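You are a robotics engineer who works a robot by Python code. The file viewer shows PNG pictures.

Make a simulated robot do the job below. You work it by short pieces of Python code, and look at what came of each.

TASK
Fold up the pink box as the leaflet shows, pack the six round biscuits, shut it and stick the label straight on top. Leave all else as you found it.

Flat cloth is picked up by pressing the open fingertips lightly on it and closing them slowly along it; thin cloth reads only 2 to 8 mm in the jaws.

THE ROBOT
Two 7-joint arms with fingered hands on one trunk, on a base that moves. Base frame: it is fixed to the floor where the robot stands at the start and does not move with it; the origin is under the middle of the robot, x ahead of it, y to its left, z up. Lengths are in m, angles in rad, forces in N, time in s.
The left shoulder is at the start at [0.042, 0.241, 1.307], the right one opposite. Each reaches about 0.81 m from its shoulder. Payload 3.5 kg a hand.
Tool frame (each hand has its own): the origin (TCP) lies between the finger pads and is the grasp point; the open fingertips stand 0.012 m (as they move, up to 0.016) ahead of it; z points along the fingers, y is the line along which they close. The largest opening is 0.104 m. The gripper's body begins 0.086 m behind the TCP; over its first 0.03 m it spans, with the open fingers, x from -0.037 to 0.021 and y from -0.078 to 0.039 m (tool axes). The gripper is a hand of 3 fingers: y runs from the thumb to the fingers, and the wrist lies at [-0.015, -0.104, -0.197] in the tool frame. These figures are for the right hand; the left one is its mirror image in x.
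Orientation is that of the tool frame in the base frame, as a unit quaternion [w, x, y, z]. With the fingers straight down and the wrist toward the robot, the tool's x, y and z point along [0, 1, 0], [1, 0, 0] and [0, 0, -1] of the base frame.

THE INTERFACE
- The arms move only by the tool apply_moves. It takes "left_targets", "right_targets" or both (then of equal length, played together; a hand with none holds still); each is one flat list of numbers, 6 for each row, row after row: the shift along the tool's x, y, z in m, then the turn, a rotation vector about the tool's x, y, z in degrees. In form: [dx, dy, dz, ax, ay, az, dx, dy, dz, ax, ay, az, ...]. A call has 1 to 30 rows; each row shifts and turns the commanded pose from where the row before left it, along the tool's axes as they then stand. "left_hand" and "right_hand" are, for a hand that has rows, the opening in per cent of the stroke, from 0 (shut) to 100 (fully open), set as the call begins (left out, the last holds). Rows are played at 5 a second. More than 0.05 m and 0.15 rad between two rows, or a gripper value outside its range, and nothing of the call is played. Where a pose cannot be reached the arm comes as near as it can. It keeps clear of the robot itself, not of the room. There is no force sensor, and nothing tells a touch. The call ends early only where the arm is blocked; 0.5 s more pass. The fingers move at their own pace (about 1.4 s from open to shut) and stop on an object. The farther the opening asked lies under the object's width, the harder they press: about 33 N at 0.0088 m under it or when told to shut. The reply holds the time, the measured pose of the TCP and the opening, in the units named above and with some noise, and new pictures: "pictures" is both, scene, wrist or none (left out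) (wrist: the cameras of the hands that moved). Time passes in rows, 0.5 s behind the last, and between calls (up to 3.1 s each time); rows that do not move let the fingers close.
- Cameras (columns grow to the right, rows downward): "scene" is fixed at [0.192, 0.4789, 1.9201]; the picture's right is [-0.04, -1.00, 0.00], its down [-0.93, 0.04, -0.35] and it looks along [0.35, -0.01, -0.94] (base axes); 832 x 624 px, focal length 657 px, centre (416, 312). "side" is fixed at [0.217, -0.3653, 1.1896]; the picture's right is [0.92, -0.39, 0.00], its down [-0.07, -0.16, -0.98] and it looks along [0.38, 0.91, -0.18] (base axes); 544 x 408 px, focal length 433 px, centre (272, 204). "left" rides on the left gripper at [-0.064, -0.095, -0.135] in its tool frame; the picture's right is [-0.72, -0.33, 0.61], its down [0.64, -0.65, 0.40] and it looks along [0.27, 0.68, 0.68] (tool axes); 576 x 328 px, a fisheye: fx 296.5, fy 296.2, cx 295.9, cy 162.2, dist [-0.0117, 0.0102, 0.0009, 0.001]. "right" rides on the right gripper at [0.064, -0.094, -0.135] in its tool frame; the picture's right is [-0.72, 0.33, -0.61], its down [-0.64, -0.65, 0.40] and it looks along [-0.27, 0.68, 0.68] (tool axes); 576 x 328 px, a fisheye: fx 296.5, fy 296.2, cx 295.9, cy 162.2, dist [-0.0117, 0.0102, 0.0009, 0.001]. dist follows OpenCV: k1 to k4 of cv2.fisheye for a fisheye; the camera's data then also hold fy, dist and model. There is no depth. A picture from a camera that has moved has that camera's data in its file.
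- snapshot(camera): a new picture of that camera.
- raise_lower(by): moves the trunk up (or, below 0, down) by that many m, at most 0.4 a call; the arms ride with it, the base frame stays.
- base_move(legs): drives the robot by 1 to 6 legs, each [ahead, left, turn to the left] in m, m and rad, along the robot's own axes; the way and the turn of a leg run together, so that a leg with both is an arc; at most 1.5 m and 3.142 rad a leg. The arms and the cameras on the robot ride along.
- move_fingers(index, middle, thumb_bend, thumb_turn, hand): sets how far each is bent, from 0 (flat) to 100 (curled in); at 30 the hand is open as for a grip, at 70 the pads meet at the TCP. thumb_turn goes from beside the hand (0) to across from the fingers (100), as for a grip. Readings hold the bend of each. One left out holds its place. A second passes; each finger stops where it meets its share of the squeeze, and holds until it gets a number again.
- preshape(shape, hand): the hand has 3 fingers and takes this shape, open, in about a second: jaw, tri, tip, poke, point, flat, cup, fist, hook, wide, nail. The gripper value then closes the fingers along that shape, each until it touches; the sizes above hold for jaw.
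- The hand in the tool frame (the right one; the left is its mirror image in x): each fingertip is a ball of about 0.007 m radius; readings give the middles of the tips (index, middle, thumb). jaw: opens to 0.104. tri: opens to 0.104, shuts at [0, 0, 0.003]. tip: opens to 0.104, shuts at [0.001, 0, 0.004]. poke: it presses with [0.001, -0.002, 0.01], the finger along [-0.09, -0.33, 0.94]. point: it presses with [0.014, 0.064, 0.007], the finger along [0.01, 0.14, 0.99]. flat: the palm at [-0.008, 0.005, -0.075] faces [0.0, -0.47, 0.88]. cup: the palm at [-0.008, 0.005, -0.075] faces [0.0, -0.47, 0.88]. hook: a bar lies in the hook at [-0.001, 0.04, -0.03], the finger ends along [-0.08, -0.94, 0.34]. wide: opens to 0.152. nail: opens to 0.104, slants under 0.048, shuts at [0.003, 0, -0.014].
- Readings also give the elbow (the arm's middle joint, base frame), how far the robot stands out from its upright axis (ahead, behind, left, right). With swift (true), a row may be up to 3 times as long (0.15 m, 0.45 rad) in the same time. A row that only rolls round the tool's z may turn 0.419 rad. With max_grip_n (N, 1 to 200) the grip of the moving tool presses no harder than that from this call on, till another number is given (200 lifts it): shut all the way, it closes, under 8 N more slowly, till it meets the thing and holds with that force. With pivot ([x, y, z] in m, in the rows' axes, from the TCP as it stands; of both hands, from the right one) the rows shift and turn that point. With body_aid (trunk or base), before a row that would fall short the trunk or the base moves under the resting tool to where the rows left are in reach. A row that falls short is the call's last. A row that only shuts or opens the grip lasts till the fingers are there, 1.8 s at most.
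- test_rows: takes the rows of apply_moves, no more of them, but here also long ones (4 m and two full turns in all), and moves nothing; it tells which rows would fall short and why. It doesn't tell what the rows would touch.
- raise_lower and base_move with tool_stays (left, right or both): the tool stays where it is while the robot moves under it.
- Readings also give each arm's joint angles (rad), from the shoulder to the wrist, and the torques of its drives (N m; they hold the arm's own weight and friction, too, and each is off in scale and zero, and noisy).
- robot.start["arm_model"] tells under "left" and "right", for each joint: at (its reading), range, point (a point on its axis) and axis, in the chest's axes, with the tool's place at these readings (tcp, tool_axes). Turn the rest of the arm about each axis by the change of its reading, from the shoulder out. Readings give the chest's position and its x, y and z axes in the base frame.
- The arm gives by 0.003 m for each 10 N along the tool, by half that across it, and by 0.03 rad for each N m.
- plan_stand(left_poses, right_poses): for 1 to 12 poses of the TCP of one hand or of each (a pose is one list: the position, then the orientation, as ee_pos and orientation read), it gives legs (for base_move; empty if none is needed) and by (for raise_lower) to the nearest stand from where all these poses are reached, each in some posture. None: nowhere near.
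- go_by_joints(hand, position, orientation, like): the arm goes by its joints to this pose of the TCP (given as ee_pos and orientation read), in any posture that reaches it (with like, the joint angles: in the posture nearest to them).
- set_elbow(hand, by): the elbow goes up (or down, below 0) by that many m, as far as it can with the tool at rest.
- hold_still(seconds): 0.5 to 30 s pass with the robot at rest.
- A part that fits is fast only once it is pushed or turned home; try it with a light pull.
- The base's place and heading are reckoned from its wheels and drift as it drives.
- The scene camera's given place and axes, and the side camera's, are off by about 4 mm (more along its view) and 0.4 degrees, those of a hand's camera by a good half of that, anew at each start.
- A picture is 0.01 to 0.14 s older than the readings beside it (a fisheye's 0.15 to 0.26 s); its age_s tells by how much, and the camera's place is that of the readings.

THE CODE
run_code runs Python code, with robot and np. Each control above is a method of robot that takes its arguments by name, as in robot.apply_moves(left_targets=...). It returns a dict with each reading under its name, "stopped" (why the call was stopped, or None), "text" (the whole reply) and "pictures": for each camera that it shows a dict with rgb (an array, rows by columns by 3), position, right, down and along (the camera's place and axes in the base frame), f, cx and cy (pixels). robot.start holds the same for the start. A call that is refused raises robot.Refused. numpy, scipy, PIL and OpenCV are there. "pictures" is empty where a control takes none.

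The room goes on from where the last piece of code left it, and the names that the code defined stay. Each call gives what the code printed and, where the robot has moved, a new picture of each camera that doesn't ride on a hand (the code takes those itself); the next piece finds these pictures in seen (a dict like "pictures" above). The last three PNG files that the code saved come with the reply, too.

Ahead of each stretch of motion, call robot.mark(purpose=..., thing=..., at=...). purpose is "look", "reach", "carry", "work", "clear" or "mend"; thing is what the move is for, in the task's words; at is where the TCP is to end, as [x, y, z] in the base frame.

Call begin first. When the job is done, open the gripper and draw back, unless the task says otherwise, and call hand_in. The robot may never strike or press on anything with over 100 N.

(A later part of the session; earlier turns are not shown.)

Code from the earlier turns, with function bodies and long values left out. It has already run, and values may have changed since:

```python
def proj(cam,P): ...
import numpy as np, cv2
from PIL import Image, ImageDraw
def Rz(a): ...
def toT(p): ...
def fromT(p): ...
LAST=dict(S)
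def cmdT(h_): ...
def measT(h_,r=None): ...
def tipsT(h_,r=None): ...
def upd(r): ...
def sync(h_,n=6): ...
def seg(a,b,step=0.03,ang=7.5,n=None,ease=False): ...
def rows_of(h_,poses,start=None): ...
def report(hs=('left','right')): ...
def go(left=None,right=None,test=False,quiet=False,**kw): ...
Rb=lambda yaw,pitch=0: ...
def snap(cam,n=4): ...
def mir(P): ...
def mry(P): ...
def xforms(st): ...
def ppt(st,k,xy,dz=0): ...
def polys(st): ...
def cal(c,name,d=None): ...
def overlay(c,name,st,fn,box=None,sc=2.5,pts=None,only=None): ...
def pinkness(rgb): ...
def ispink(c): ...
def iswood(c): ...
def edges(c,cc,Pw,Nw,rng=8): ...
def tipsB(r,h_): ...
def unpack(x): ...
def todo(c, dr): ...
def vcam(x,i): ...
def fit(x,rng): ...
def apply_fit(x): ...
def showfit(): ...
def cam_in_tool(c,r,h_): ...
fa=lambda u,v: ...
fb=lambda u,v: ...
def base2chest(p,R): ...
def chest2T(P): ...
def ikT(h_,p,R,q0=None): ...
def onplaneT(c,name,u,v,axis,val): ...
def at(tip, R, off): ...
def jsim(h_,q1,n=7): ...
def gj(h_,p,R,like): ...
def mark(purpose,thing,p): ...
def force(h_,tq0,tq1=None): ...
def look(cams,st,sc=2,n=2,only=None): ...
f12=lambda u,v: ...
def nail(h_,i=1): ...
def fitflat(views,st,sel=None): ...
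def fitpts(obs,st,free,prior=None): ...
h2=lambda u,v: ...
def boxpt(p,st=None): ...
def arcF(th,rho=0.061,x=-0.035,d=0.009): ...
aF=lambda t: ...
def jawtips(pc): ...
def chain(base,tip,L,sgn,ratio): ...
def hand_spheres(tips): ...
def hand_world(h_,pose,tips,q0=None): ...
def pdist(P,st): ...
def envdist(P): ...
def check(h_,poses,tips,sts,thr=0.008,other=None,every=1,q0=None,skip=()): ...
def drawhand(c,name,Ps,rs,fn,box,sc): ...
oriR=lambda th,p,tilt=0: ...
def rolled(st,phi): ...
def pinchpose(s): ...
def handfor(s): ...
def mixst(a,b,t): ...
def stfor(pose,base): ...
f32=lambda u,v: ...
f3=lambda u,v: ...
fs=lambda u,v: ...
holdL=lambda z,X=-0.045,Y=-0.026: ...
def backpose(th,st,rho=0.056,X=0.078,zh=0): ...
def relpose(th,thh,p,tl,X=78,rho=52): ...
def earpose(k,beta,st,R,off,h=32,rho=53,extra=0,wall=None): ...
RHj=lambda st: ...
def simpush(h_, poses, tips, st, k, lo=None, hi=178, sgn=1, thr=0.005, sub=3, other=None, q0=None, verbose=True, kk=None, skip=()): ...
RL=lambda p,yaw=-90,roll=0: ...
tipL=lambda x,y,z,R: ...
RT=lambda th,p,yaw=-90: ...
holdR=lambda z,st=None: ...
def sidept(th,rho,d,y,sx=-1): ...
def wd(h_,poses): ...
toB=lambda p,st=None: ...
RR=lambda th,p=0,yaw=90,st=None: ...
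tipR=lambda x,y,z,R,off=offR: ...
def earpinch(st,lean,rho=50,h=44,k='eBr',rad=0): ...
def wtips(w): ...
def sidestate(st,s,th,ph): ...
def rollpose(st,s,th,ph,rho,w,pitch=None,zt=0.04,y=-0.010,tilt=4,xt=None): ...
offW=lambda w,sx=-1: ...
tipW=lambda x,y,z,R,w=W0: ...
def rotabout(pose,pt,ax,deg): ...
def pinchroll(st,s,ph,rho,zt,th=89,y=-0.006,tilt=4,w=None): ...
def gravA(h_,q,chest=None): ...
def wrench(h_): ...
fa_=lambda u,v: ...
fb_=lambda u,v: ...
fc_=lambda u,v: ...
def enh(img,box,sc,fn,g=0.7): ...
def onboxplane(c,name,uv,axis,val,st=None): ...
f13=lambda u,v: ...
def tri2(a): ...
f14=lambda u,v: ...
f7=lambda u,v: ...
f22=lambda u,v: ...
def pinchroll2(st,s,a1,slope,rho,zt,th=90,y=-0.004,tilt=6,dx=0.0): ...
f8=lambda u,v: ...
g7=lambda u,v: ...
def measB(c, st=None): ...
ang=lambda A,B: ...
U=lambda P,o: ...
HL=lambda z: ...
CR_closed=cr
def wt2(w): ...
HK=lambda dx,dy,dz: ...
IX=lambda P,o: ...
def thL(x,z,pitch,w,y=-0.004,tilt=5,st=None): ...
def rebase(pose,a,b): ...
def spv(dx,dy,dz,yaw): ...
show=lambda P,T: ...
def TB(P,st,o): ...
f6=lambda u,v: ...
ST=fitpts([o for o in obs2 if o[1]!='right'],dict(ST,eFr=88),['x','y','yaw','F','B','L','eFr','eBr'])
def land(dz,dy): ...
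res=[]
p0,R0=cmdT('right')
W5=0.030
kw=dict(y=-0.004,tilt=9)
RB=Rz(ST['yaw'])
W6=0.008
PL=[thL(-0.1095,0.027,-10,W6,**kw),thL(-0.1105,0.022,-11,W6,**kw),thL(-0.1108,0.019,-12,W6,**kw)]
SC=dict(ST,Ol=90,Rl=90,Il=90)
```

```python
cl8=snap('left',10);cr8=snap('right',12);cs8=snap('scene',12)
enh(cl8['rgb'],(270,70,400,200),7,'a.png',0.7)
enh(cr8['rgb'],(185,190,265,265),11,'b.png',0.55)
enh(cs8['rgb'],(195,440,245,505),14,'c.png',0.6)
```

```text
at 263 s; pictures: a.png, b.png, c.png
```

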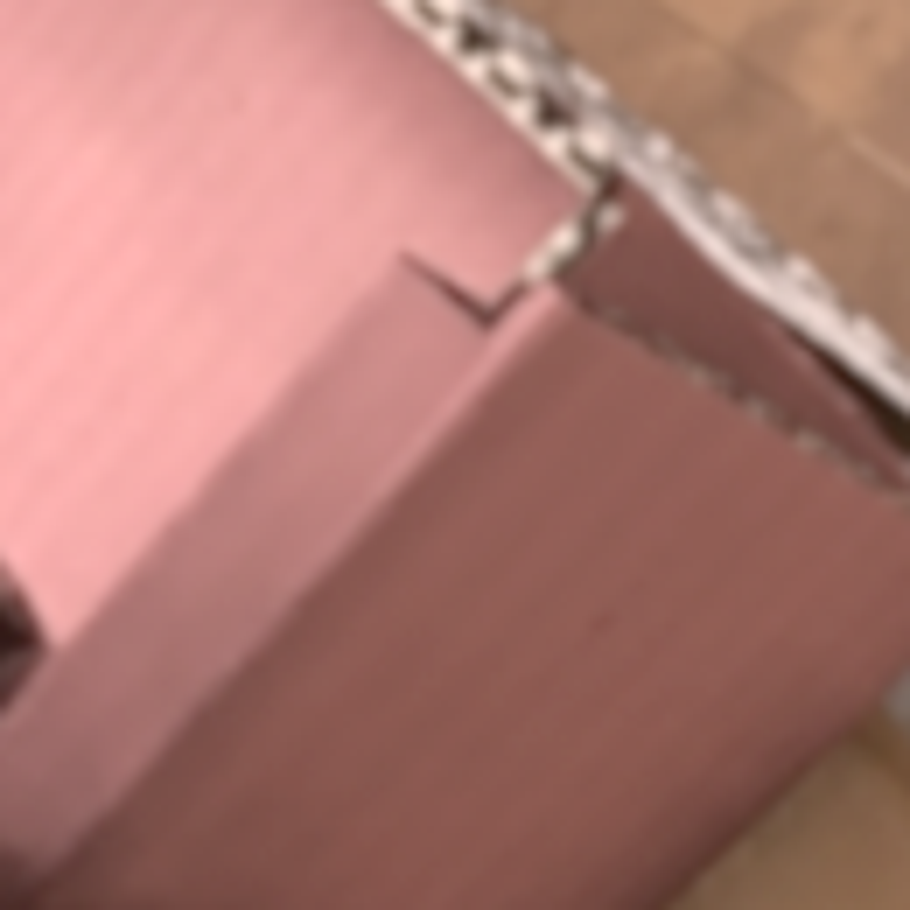

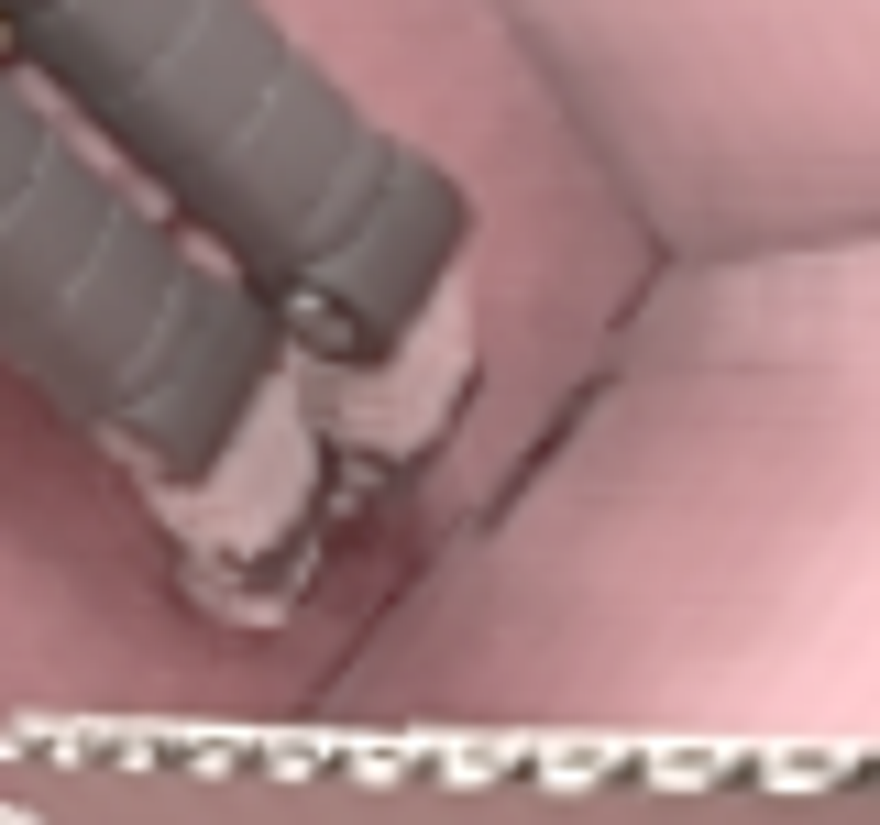

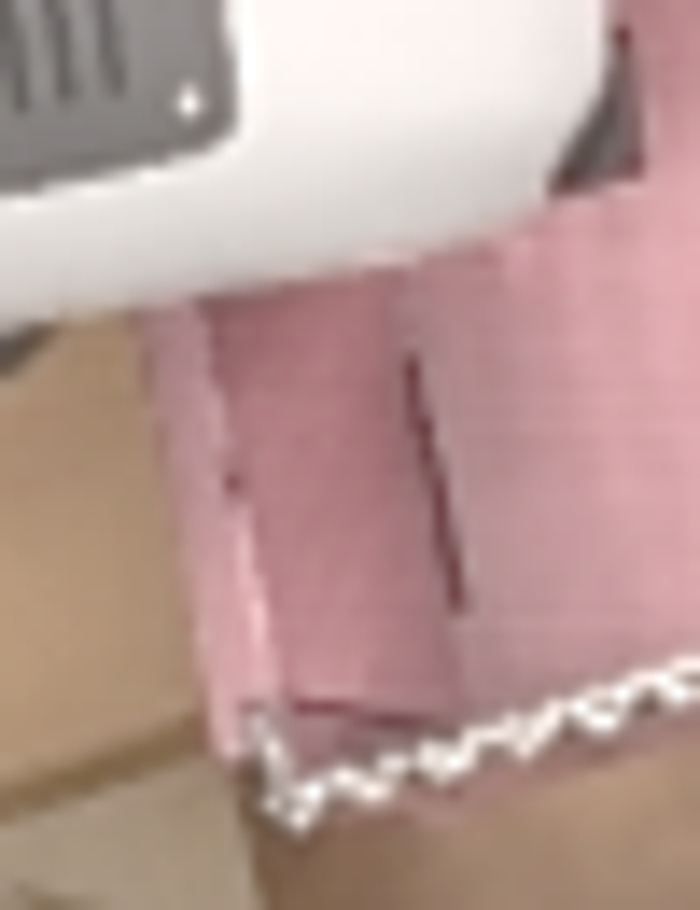

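```python
p0,R0=cmdT('left');pm=measT('left')[0]
a=rotabout((p0+np.array([0,0,-0.004]),R0),p0,RB[:,1],2.0)
mark('work','tabs of the left inner wall',a[0])
go(left=seg((p0,R0),a,n=2))
print([(toB(t)*1000).round().tolist() for t in tipsT('left')],wrench('left')[0])
cA=snap('right',8);sA=snap('scene',8);lA=snap('left',6)
pm=measT('left')[0]
b=(np.array([p0[0]+0.0005,p0[1],pm[2]+0.000]),R0)
go(left=[a,a]+seg(a,b,n=2),left_hand=0.026/0.152*100)
print([(toB(t)*1000).round().tolist() for t in tipsT('left')],wrench('left')[0],wrench('right')[0])
cB=snap('right',8);sB=snap('scene',8);lB=snap('left',6)
def pair(A,B,box,sc,fn,g=0.6):
    x0,y0,x1,y1=box;im=np.hstack([A['rgb'][y0:y1,x0:x1],B['rgb'][y0:y1,x0:x1]]);enh(im,(0,0,im.shape[1],im.shape[0]),sc,fn,g)
pair(cA,cB,(170,160,270,265),6,'a.png');pair(sA,sB,(190,430,250,505),9,'b.png');pair(lA,lB,(250,60,420,260),3.5,'c.png',0.8)
```

```text
left tcp [ -81.2 -103.7   25.1] err [1.5 0.8 9.2] rot [ 0.5 -0.6  0.2] w 0.0148 wide [71.0, 70.0, 64.0, 100.0]
   tips [[-73.3, -110.8, 21.1], [-72.2, -94.2, 23.6], [-91.2, -104.5, 27.3]] q [1.28, 0.86, -1.7, 2.07, 1.18, -0.9, -0.4] elb [-390.0, -223.0, 316.0]
[[-89.0, -10.0, 21.0], [-89.0, 7.0, 24.0], [-107.0, -5.0, 27.0]] [  3.6   1.7 -24.1]
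left tcp [ -82.7 -103.1   25.1] err [-0.7  1.3  0. ] rot [ 0.3 -0.1  0.2] w 0.0277 wide [66.0, 66.0, 58.0, 100.0]
   tips [[-68.6, -110.0, 20.0], [-67.8, -93.8, 22.7], [-98.3, -101.7, 28.7]] q [1.27, 0.88, -1.7, 2.07, 1.2, -0.87, -0.43] elb [-390.0, -228.0, 314.0]
[[-84.0, -9.0, 20.0], [-84.0, 7.0, 23.0], [-114.0, -2.0, 29.0]] [-1.6  0.2  0.9] [-1.4  2.7 -8.7]
Traceback (most recent call last):
  File "code181", line 14, in <module>
    pair(cA,cB,(170,160,270,265),6,'a.png');pair(sA,sB,(190,430,250,505),9,'b.png');pair(lA,lB,(250,60,420,260),3.5,'c.png',0.8)
                                                                                    ~~~~^^^^^^^^^^^^^^^^^^^^^^^^^^^^^^^^^^^^^^^^
  File "code181", line 13, in pair
    x0,y0,x1,y1=box;im=np.hstack([A['rgb'][y0:y1,x0:x1],B['rgb'][y0:y1,x0:x1]]);enh(im,(0,0,im.shape[1],im.shape[0]),sc,fn,g)
                                                                                ~~~^^^^^^^^^^^^^^^^^^^^^^^^^^^^^^^^^^^^^^^^^^
  File "code113", line 4, in enh
    Image.fromarray(a.astype('uint8')).resize(((box[2]-box[0])*sc,(box[3]-box[1])*sc),Image.BICUBIC).save(fn)
    ~~~~~~~~~~~~~~~~~~~~~~~~~~~~~~~~~~~~~~~~~^^^^^^^^^^^^^^^^^^^^^^^^^^^^^^^^^^^^^^^^^^^^^^^^^^^^^^^
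TypeError: 'float' object cannot be interpreted as an integer
at 265 s; pictures: scene, side, a.png, b.png
```

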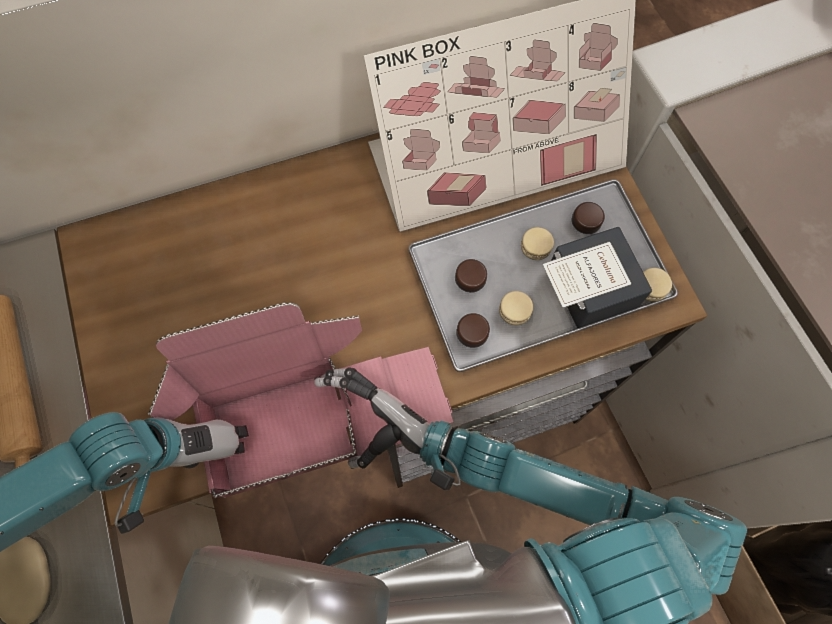

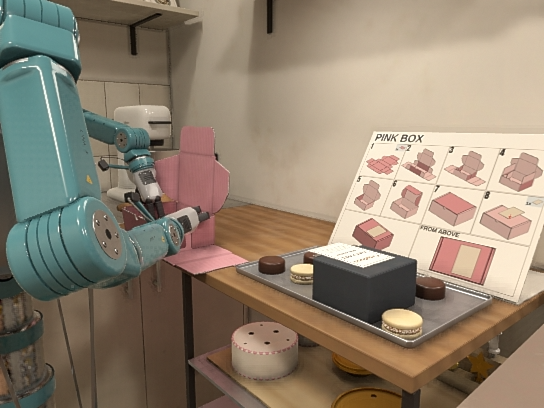

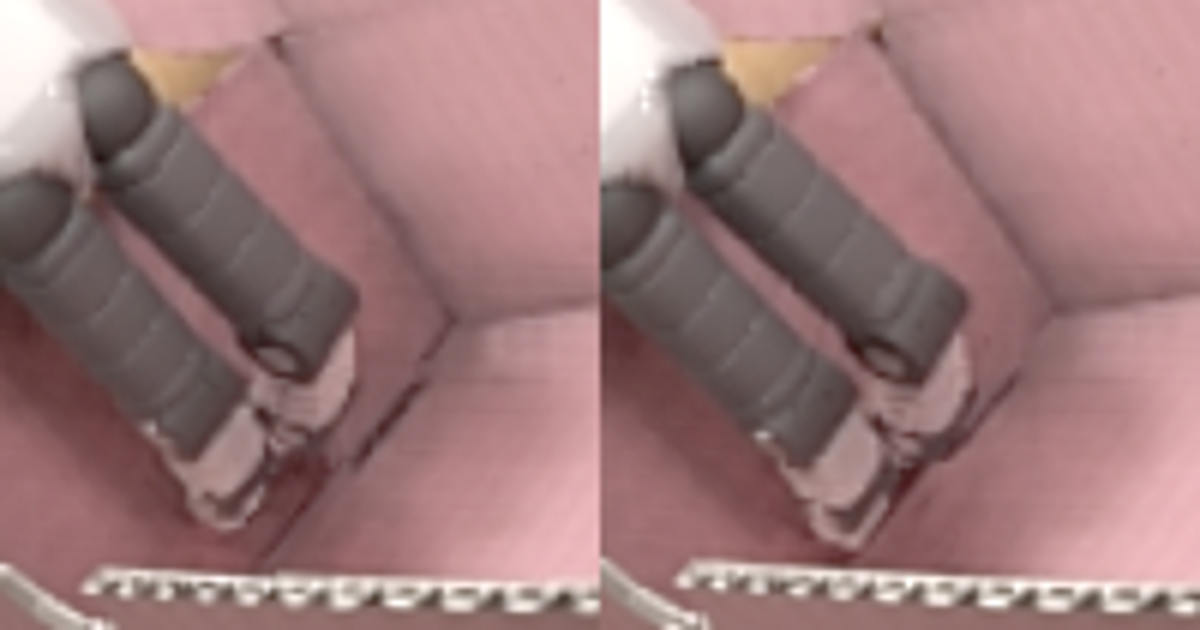

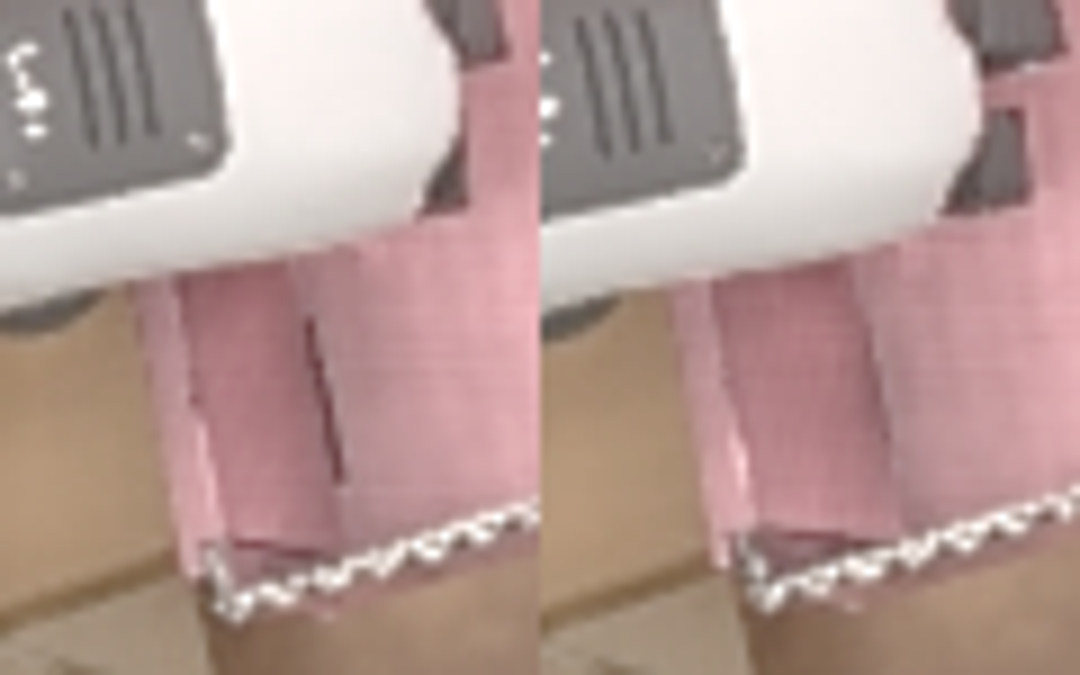

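```python
p0,R0=cmdT('left')
go(left=[(p0+RB@np.array([0.002,0,0.003]),R0),(p0+RB@np.array([0.004,0,0.006]),R0)],left_hand=0.046/0.152*100)
print([(toB(t)*1000).round().tolist() for t in tipsT('left')],wrench('left')[0],wrench('right')[0])
cC=snap('right',8);sC=snap('scene',8);lC=snap('left',6)
pair(cB,cC,(150,150,270,265),5,'a.png');pair(sB,sC,(190,430,250,505),9,'b.png');pair(lB,lC,(250,60,420,260),3,'c.png',0.8)
```

```text
left tcp [ -77.7 -104.5   29.9] err [ 0.3  0.2 -1.2] rot [ 0.4 -0.1  0.1] w 0.0476 wide [50.0, 52.0, 52.0, 100.0]
   tips [[-46.4, -110.3, 18.2], [-47.2, -94.6, 21.1], [-109.1, -102.7, 33.7]] q [1.28, 0.88, -1.69, 2.08, 1.2, -0.88, -0.42] elb [-388.0, -225.0, 319.0]
[[-62.0, -8.0, 18.0], [-64.0, 8.0, 21.0], [-125.0, -4.0, 34.0]] [-0.5  0.2 -1. ] [-0.3  1.8 -8.8]
at 266 s; pictures: scene, side, a.png, b.png, c.png
```

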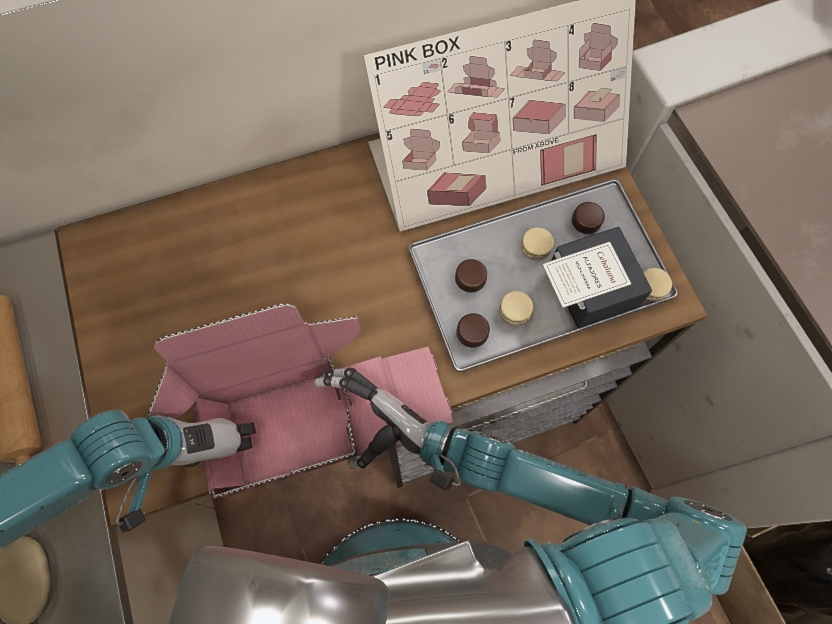

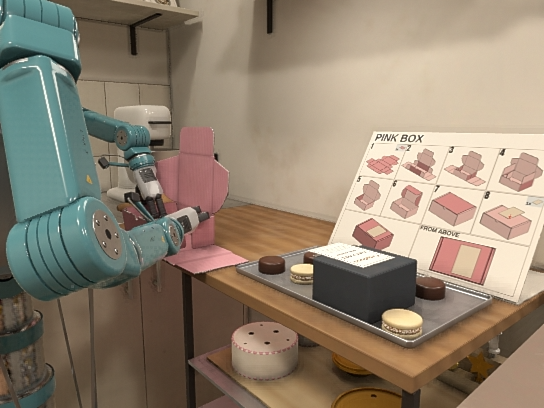

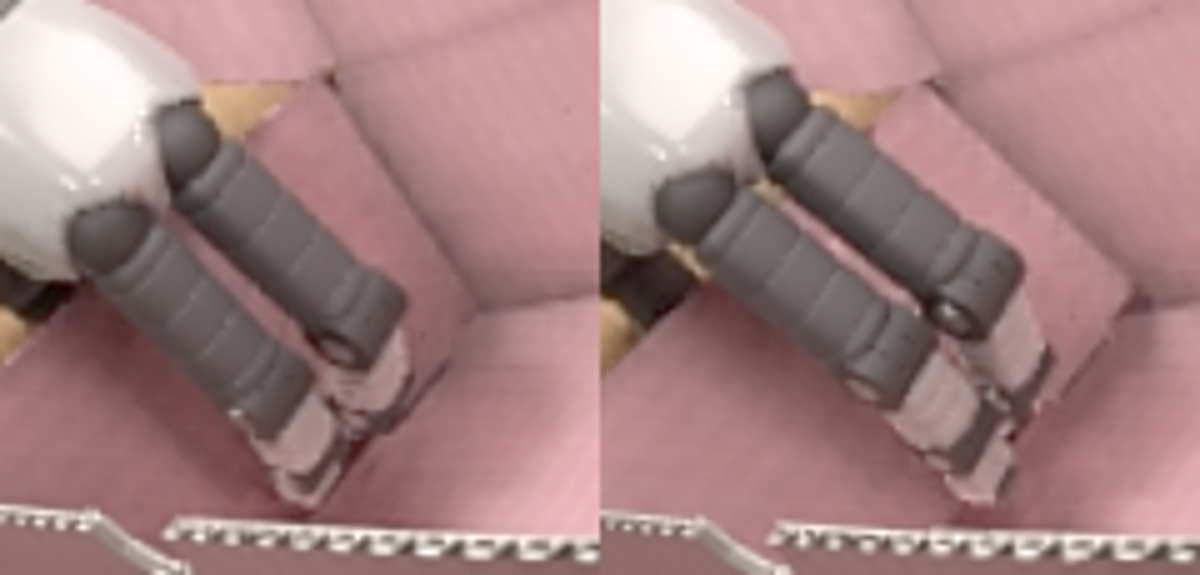

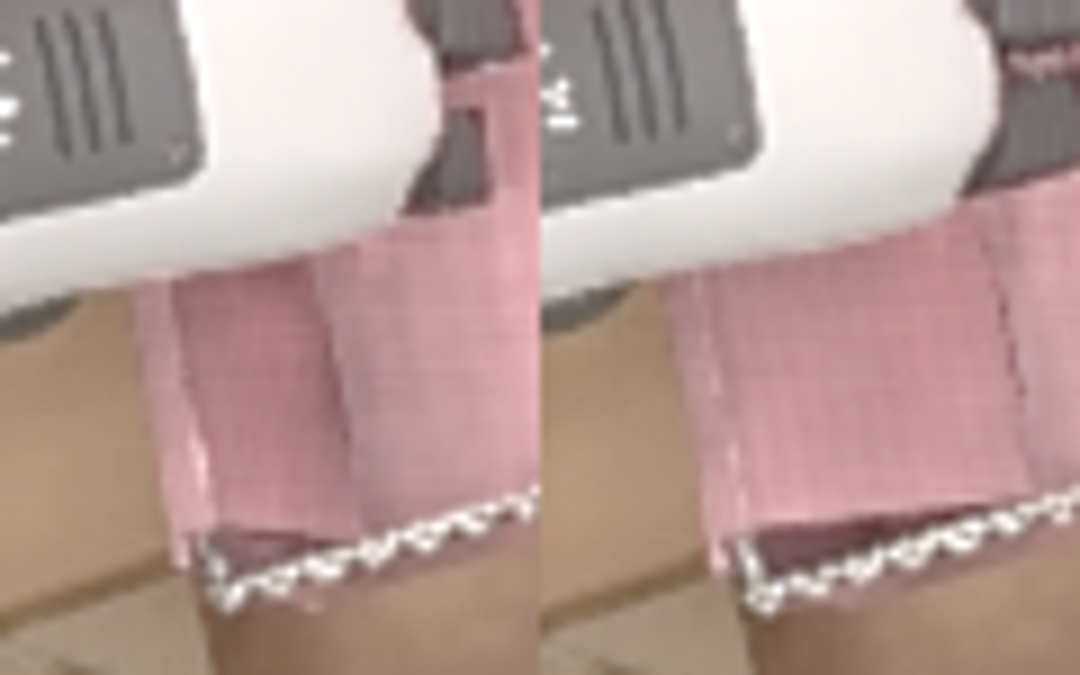

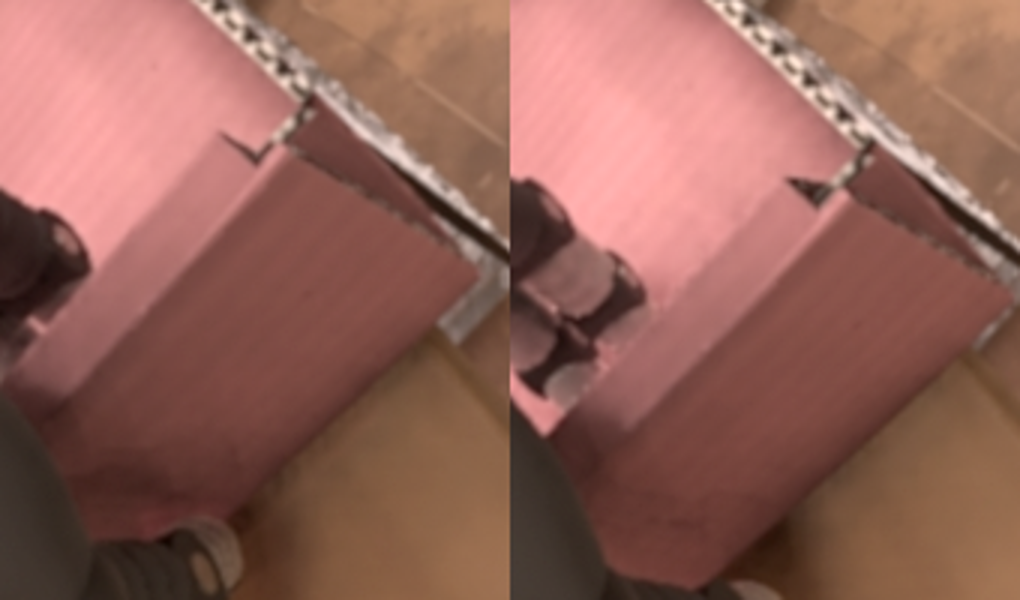

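```python
ST.update(x=18.3,y=-106.3,yaw=-3.2);RB=Rz(ST['yaw'])
for nm,c_ in (('pressA',lA),('B',lB),('C',lC)):
    print(nm,toB(toT(cal(c_,'left')['position'])))
im=np.hstack([c_['rgb'][85:135,315:365] for c_ in (lA,lB)]+[lC['rgb'][100:150,335:385]]);enh(im,(0,0,150,50),10,'a.png',0.8)
sd=snap('side',16);enh(sd['rgb'],(335,130,544,290),6,'b.png',1.0)
sc_=snap('scene',16);enh(sc_['rgb'],(365,0,640,235),5,'c.png',1.0)
```

```text
pressA [-0.1581 -0.0893  0.1642]
B [-0.163  -0.0902  0.1613]
C [-0.1589 -0.0896  0.1671]
at 266 s; pictures: a.png, b.png, c.png
```

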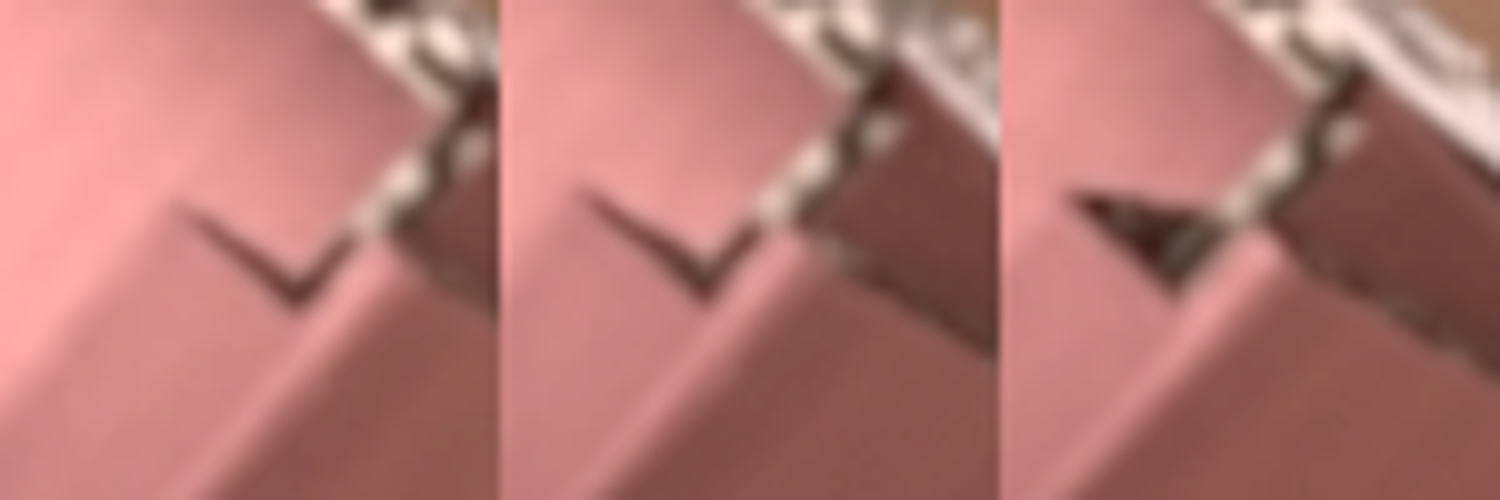

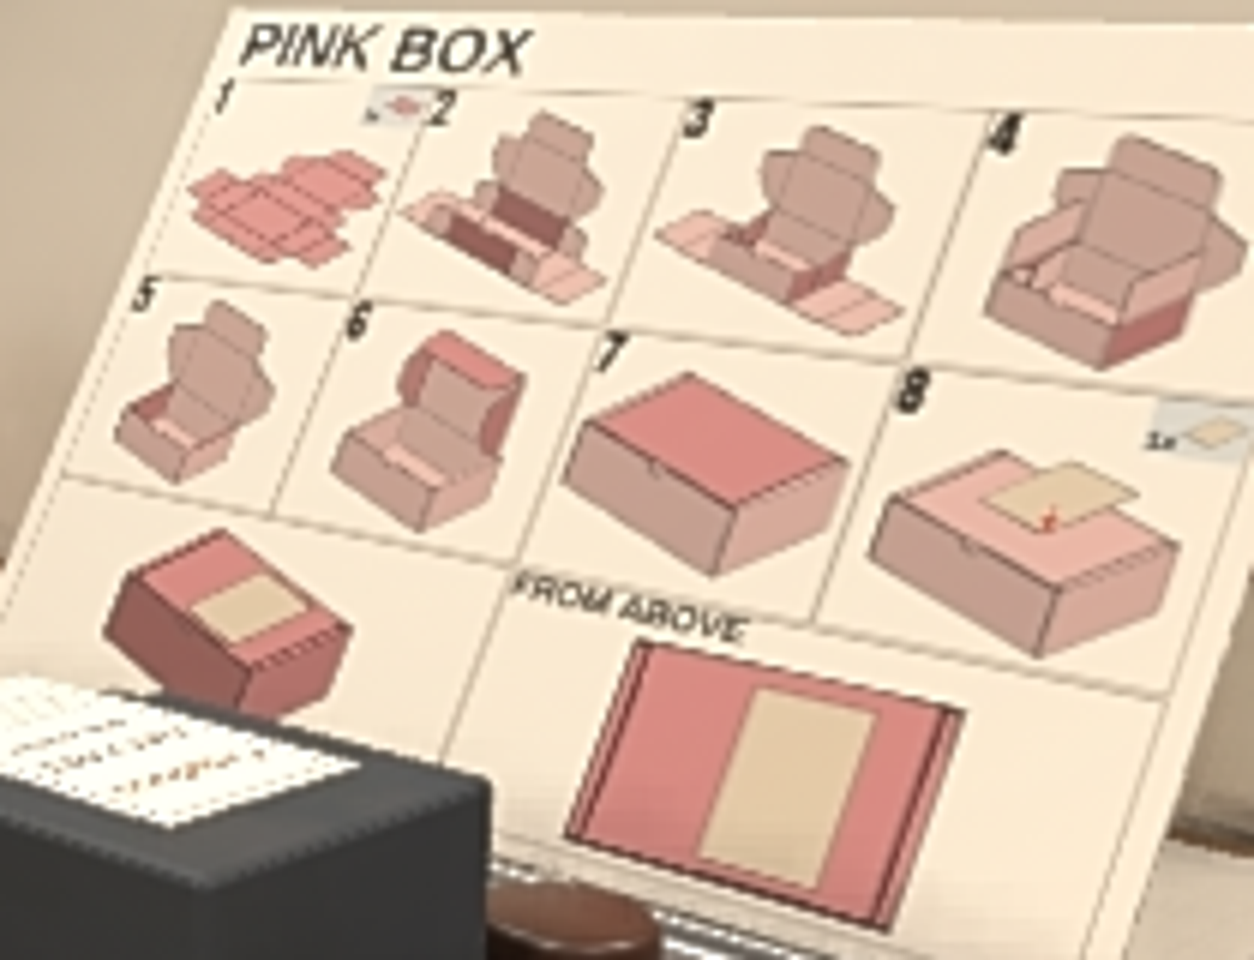

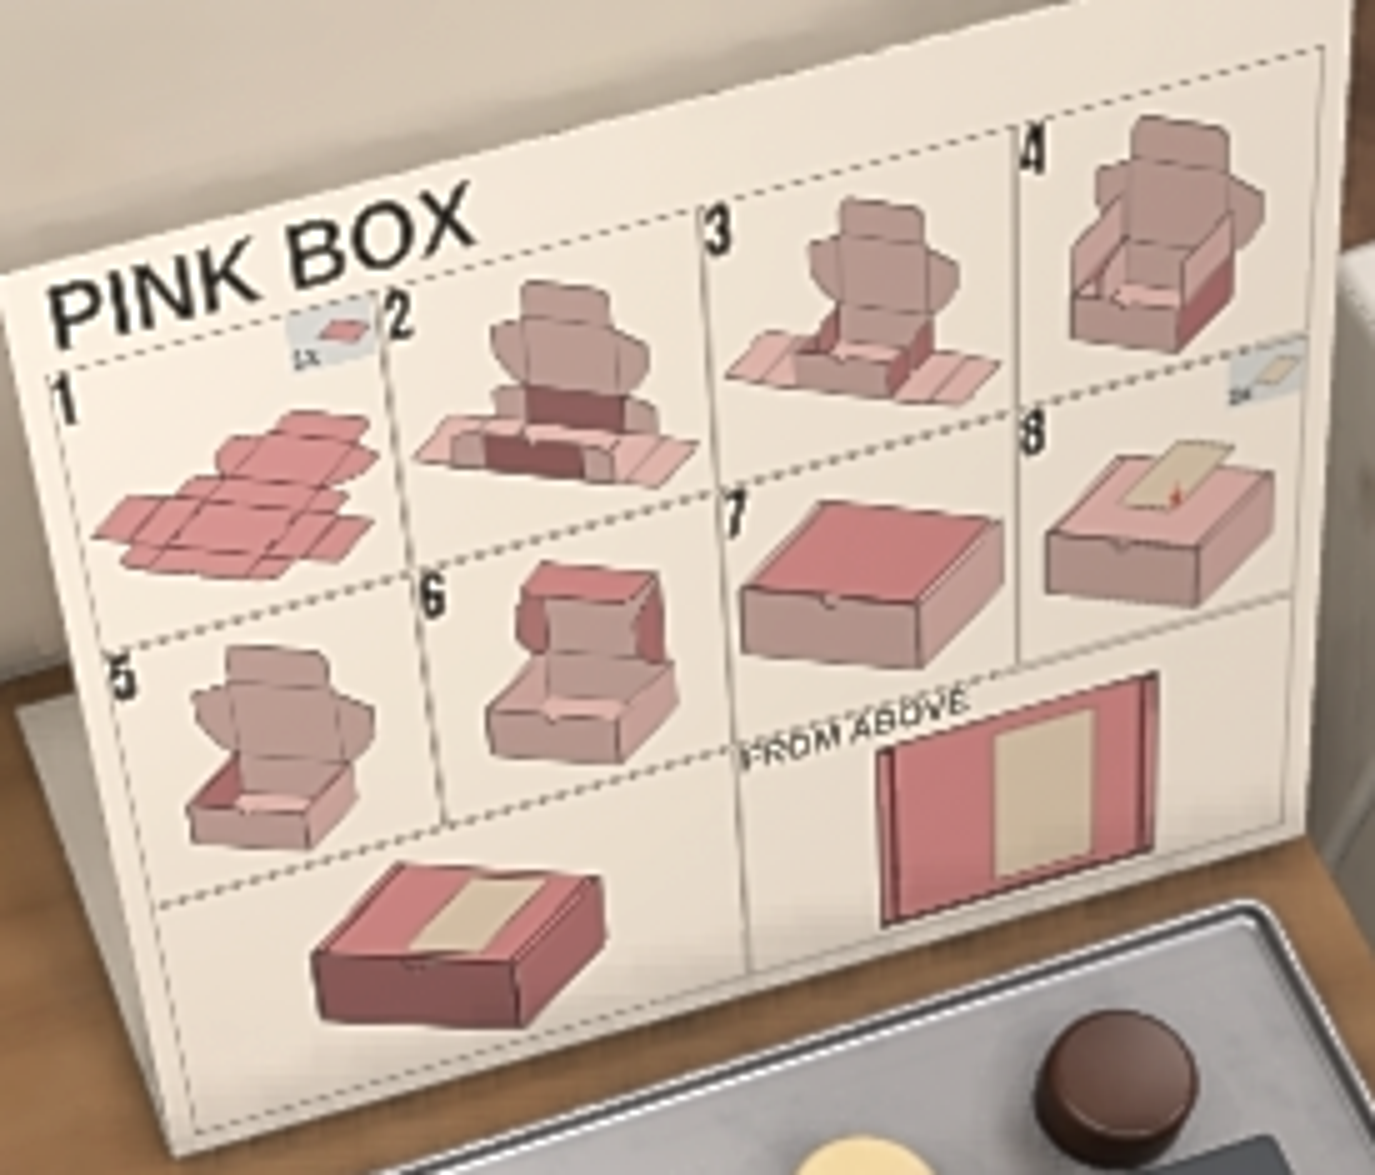

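```python
from scipy.ndimage import map_coordinates,gaussian_filter
def edgeoff(c,name,P0,P1,nvec,rng=0.005,ch='rg',n=15,show=False):
    # scan along 3D direction nvec (box frame) for the strongest colour edge
    im=c['rgb'].astype(float);g={'rg':im[...,0]-im[...,1]+0.5*(im[...,2]-im[...,1]),'lum':im.sum(2),'rb':im[...,0]-im[...,2],'bg':im[...,2]-im[...,1]}[ch]
    ss=np.arange(-rng,rng+1e-9,0.0001);pr=[]
    for s in ss:
        uv=proj(cal(c,name),fromT(np.array([boxpt(p+s*np.array(nvec)) for p in np.linspace(P0,P1,n)])))
        pr.append(map_coordinates(g,[uv[:,1],uv[:,0]],order=3,prefilter=True).mean())
    d=gaussian_filter(np.array(pr),3,order=1);i=np.argmax(np.abs(d[8:-8]))+8
    return round(ss[i]*1000,2),round(float(d[i]),2)
for nm,c_ in (('A',cA),('B',cB),('C',cC),('first',CR_closed)):
    st0=ST
    if nm=='first': ST=dict(ST,x=28.8,y=-105.6,yaw=-4.5)
    out=[edgeoff(c_,'right',[-0.0945,0.045,0.0767],[-0.0945,0.060,0.0767],[0,0,1],ch='bg'),
         edgeoff(c_,'right',[-0.0945,-0.060,0.0767],[-0.0945,-0.035,0.0767],[0,0,1],ch='bg'),
         edgeoff(c_,'right',[-0.085,0.069,0.0],[-0.04,0.069,0.0],[0,0,1],ch='lum')]
    ST=st0;print(nm,out)
im=np.hstack([c_['rgb'][150:260,120:230] for c_ in (cA,cB,cC)]);enh(im,(0,0,330,110),5,'a.png',0.7)
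```

```text
A [(np.float64(0.0), -0.51), (np.float64(-0.1), -0.67), (np.float64(-2.5), -5.21)]
B [(np.float64(2.4), -0.8), (np.float64(2.4), -0.98), (np.float64(0.6), -5.18)]
C [(np.float64(0.3), -0.59), (np.float64(0.6), -0.78), (np.float64(-1.6), -4.63)]
first [(np.float64(-0.9), -0.54), (np.float64(-1.0), -0.52), (np.float64(-1.0), -2.1)]
at 266 s; pictures: a.png
```

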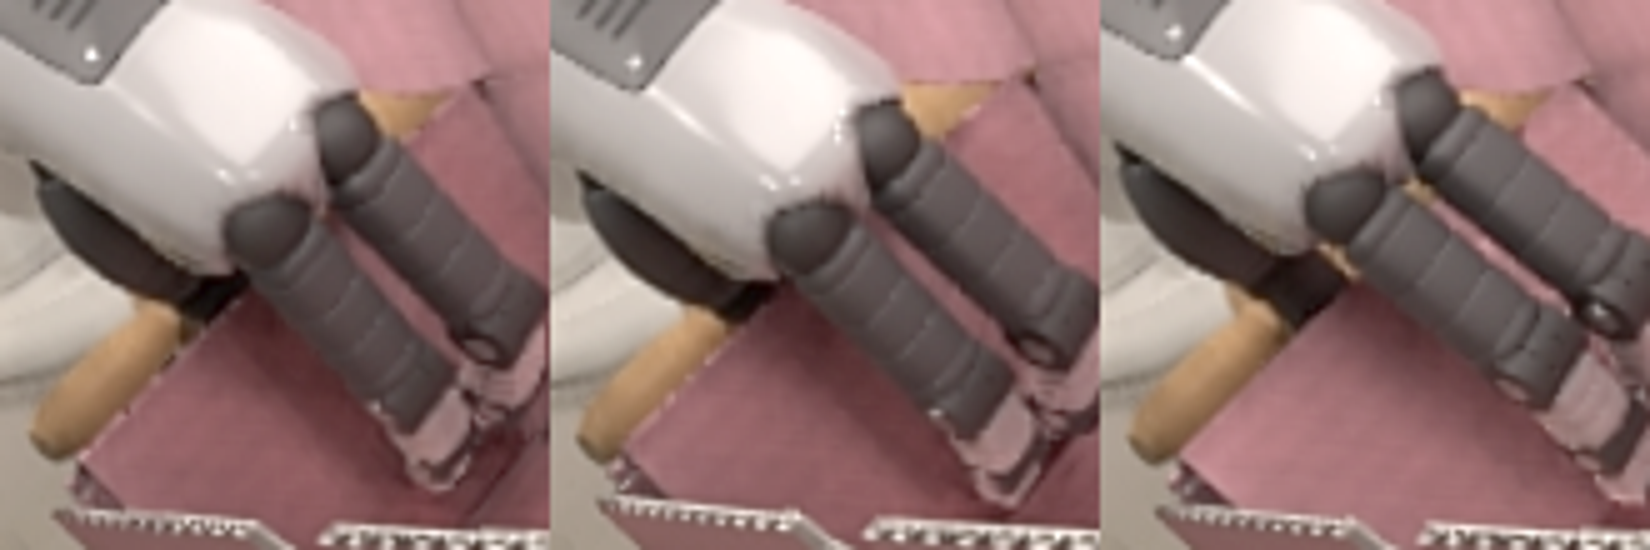

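```python
cN=snap('right',24)
ims=[]
for c_,st_ in ((cA,dict(ST,Ol=90,Rl=90,Il=90,F=85)),(cN,dict(ST,Ol=90,Rl=80,Il=78,F=85))):
    ims.append(np.array(overlay(c_,'right',None,None,box=(122,228,162,268),sc=16)));ims.append(np.array(overlay(c_,'right',st_,None,box=(122,228,162,268),sc=16)))
Image.fromarray(np.vstack([np.hstack(ims[:2]),np.hstack(ims[2:])])).save('a.png')
print(toB(toT(cal(cN,'right')['position'])))
PV=look(['scene'],dict(ST,Ol=90,Rl=80,Il=78,F=85),n=8);overlay(PV['scene'],'scene',dict(ST,Ol=90,Rl=80,Il=78,F=85),'b.png',box=(190,380,380,505),sc=6)
Image.fromarray(np.vstack([np.hstack(ims[:2]),np.hstack(ims[2:])])).save('a.png')
```

```text
[ 0.1902 -0.1396  0.1429]
at 266 s; pictures: b.png, a.png
```

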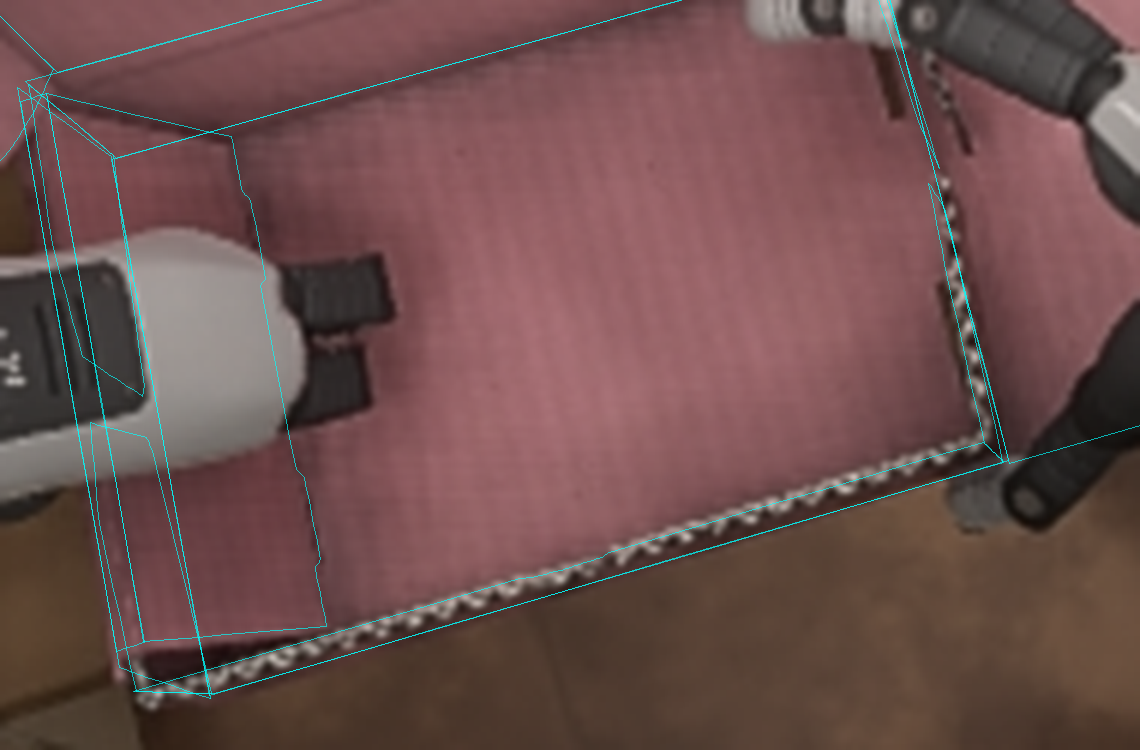

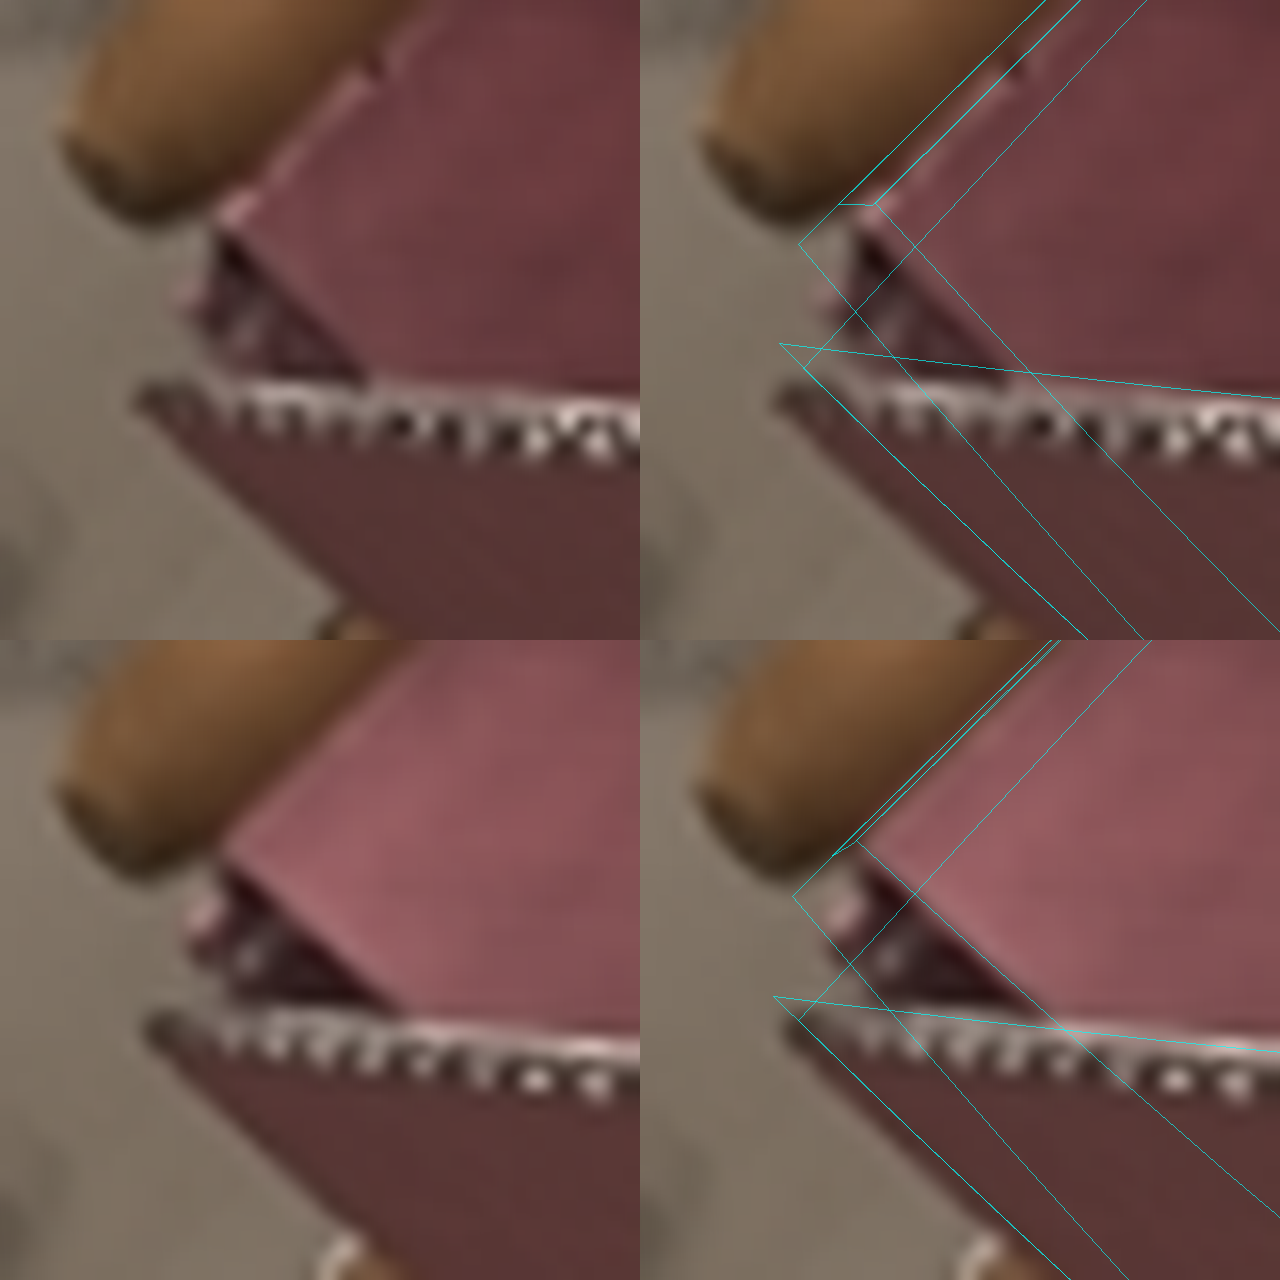

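```python
mark('mend','front wall of the pink box',cmdT('right')[0])
r=upd(robot.move_fingers(thumb_bend=46,hand='right'))
print(wrench('left')[0],wrench('right')[0],LAST['right_bend'],LAST['right_fingertips'],[(toB(t)*1000).round().tolist() for t in tipsT('right')])
cN2=snap('right',16)
def corner(cs,fn,box=(118,222,168,272),sc=12):
    Image.fromarray(np.hstack([np.array(overlay(c_,'right',None,None,box=box,sc=sc)) for c_ in cs])).save(fn)
PV=look(['scene','left'],dict(ST,Ol=90,Rl=80,Il=78,F=89),n=6)
corner([cN,cN2],'c.png')
```

```text
[-1.5 -0.2 -0.5] [-2.8  2.  -8.6] [22.0, 21.0, 9.0, 100.0] [[0.0063, 0.0729, -0.0069], [-0.0091, 0.0735, -0.0055], [-0.0309, -0.0497, -0.0032]] [[77.0, 35.0, 82.0], [80.0, 38.0, 67.0], [87.0, -80.0, 27.0]]
at 267 s; pictures: scene, side, a.png, b.png, c.png
```

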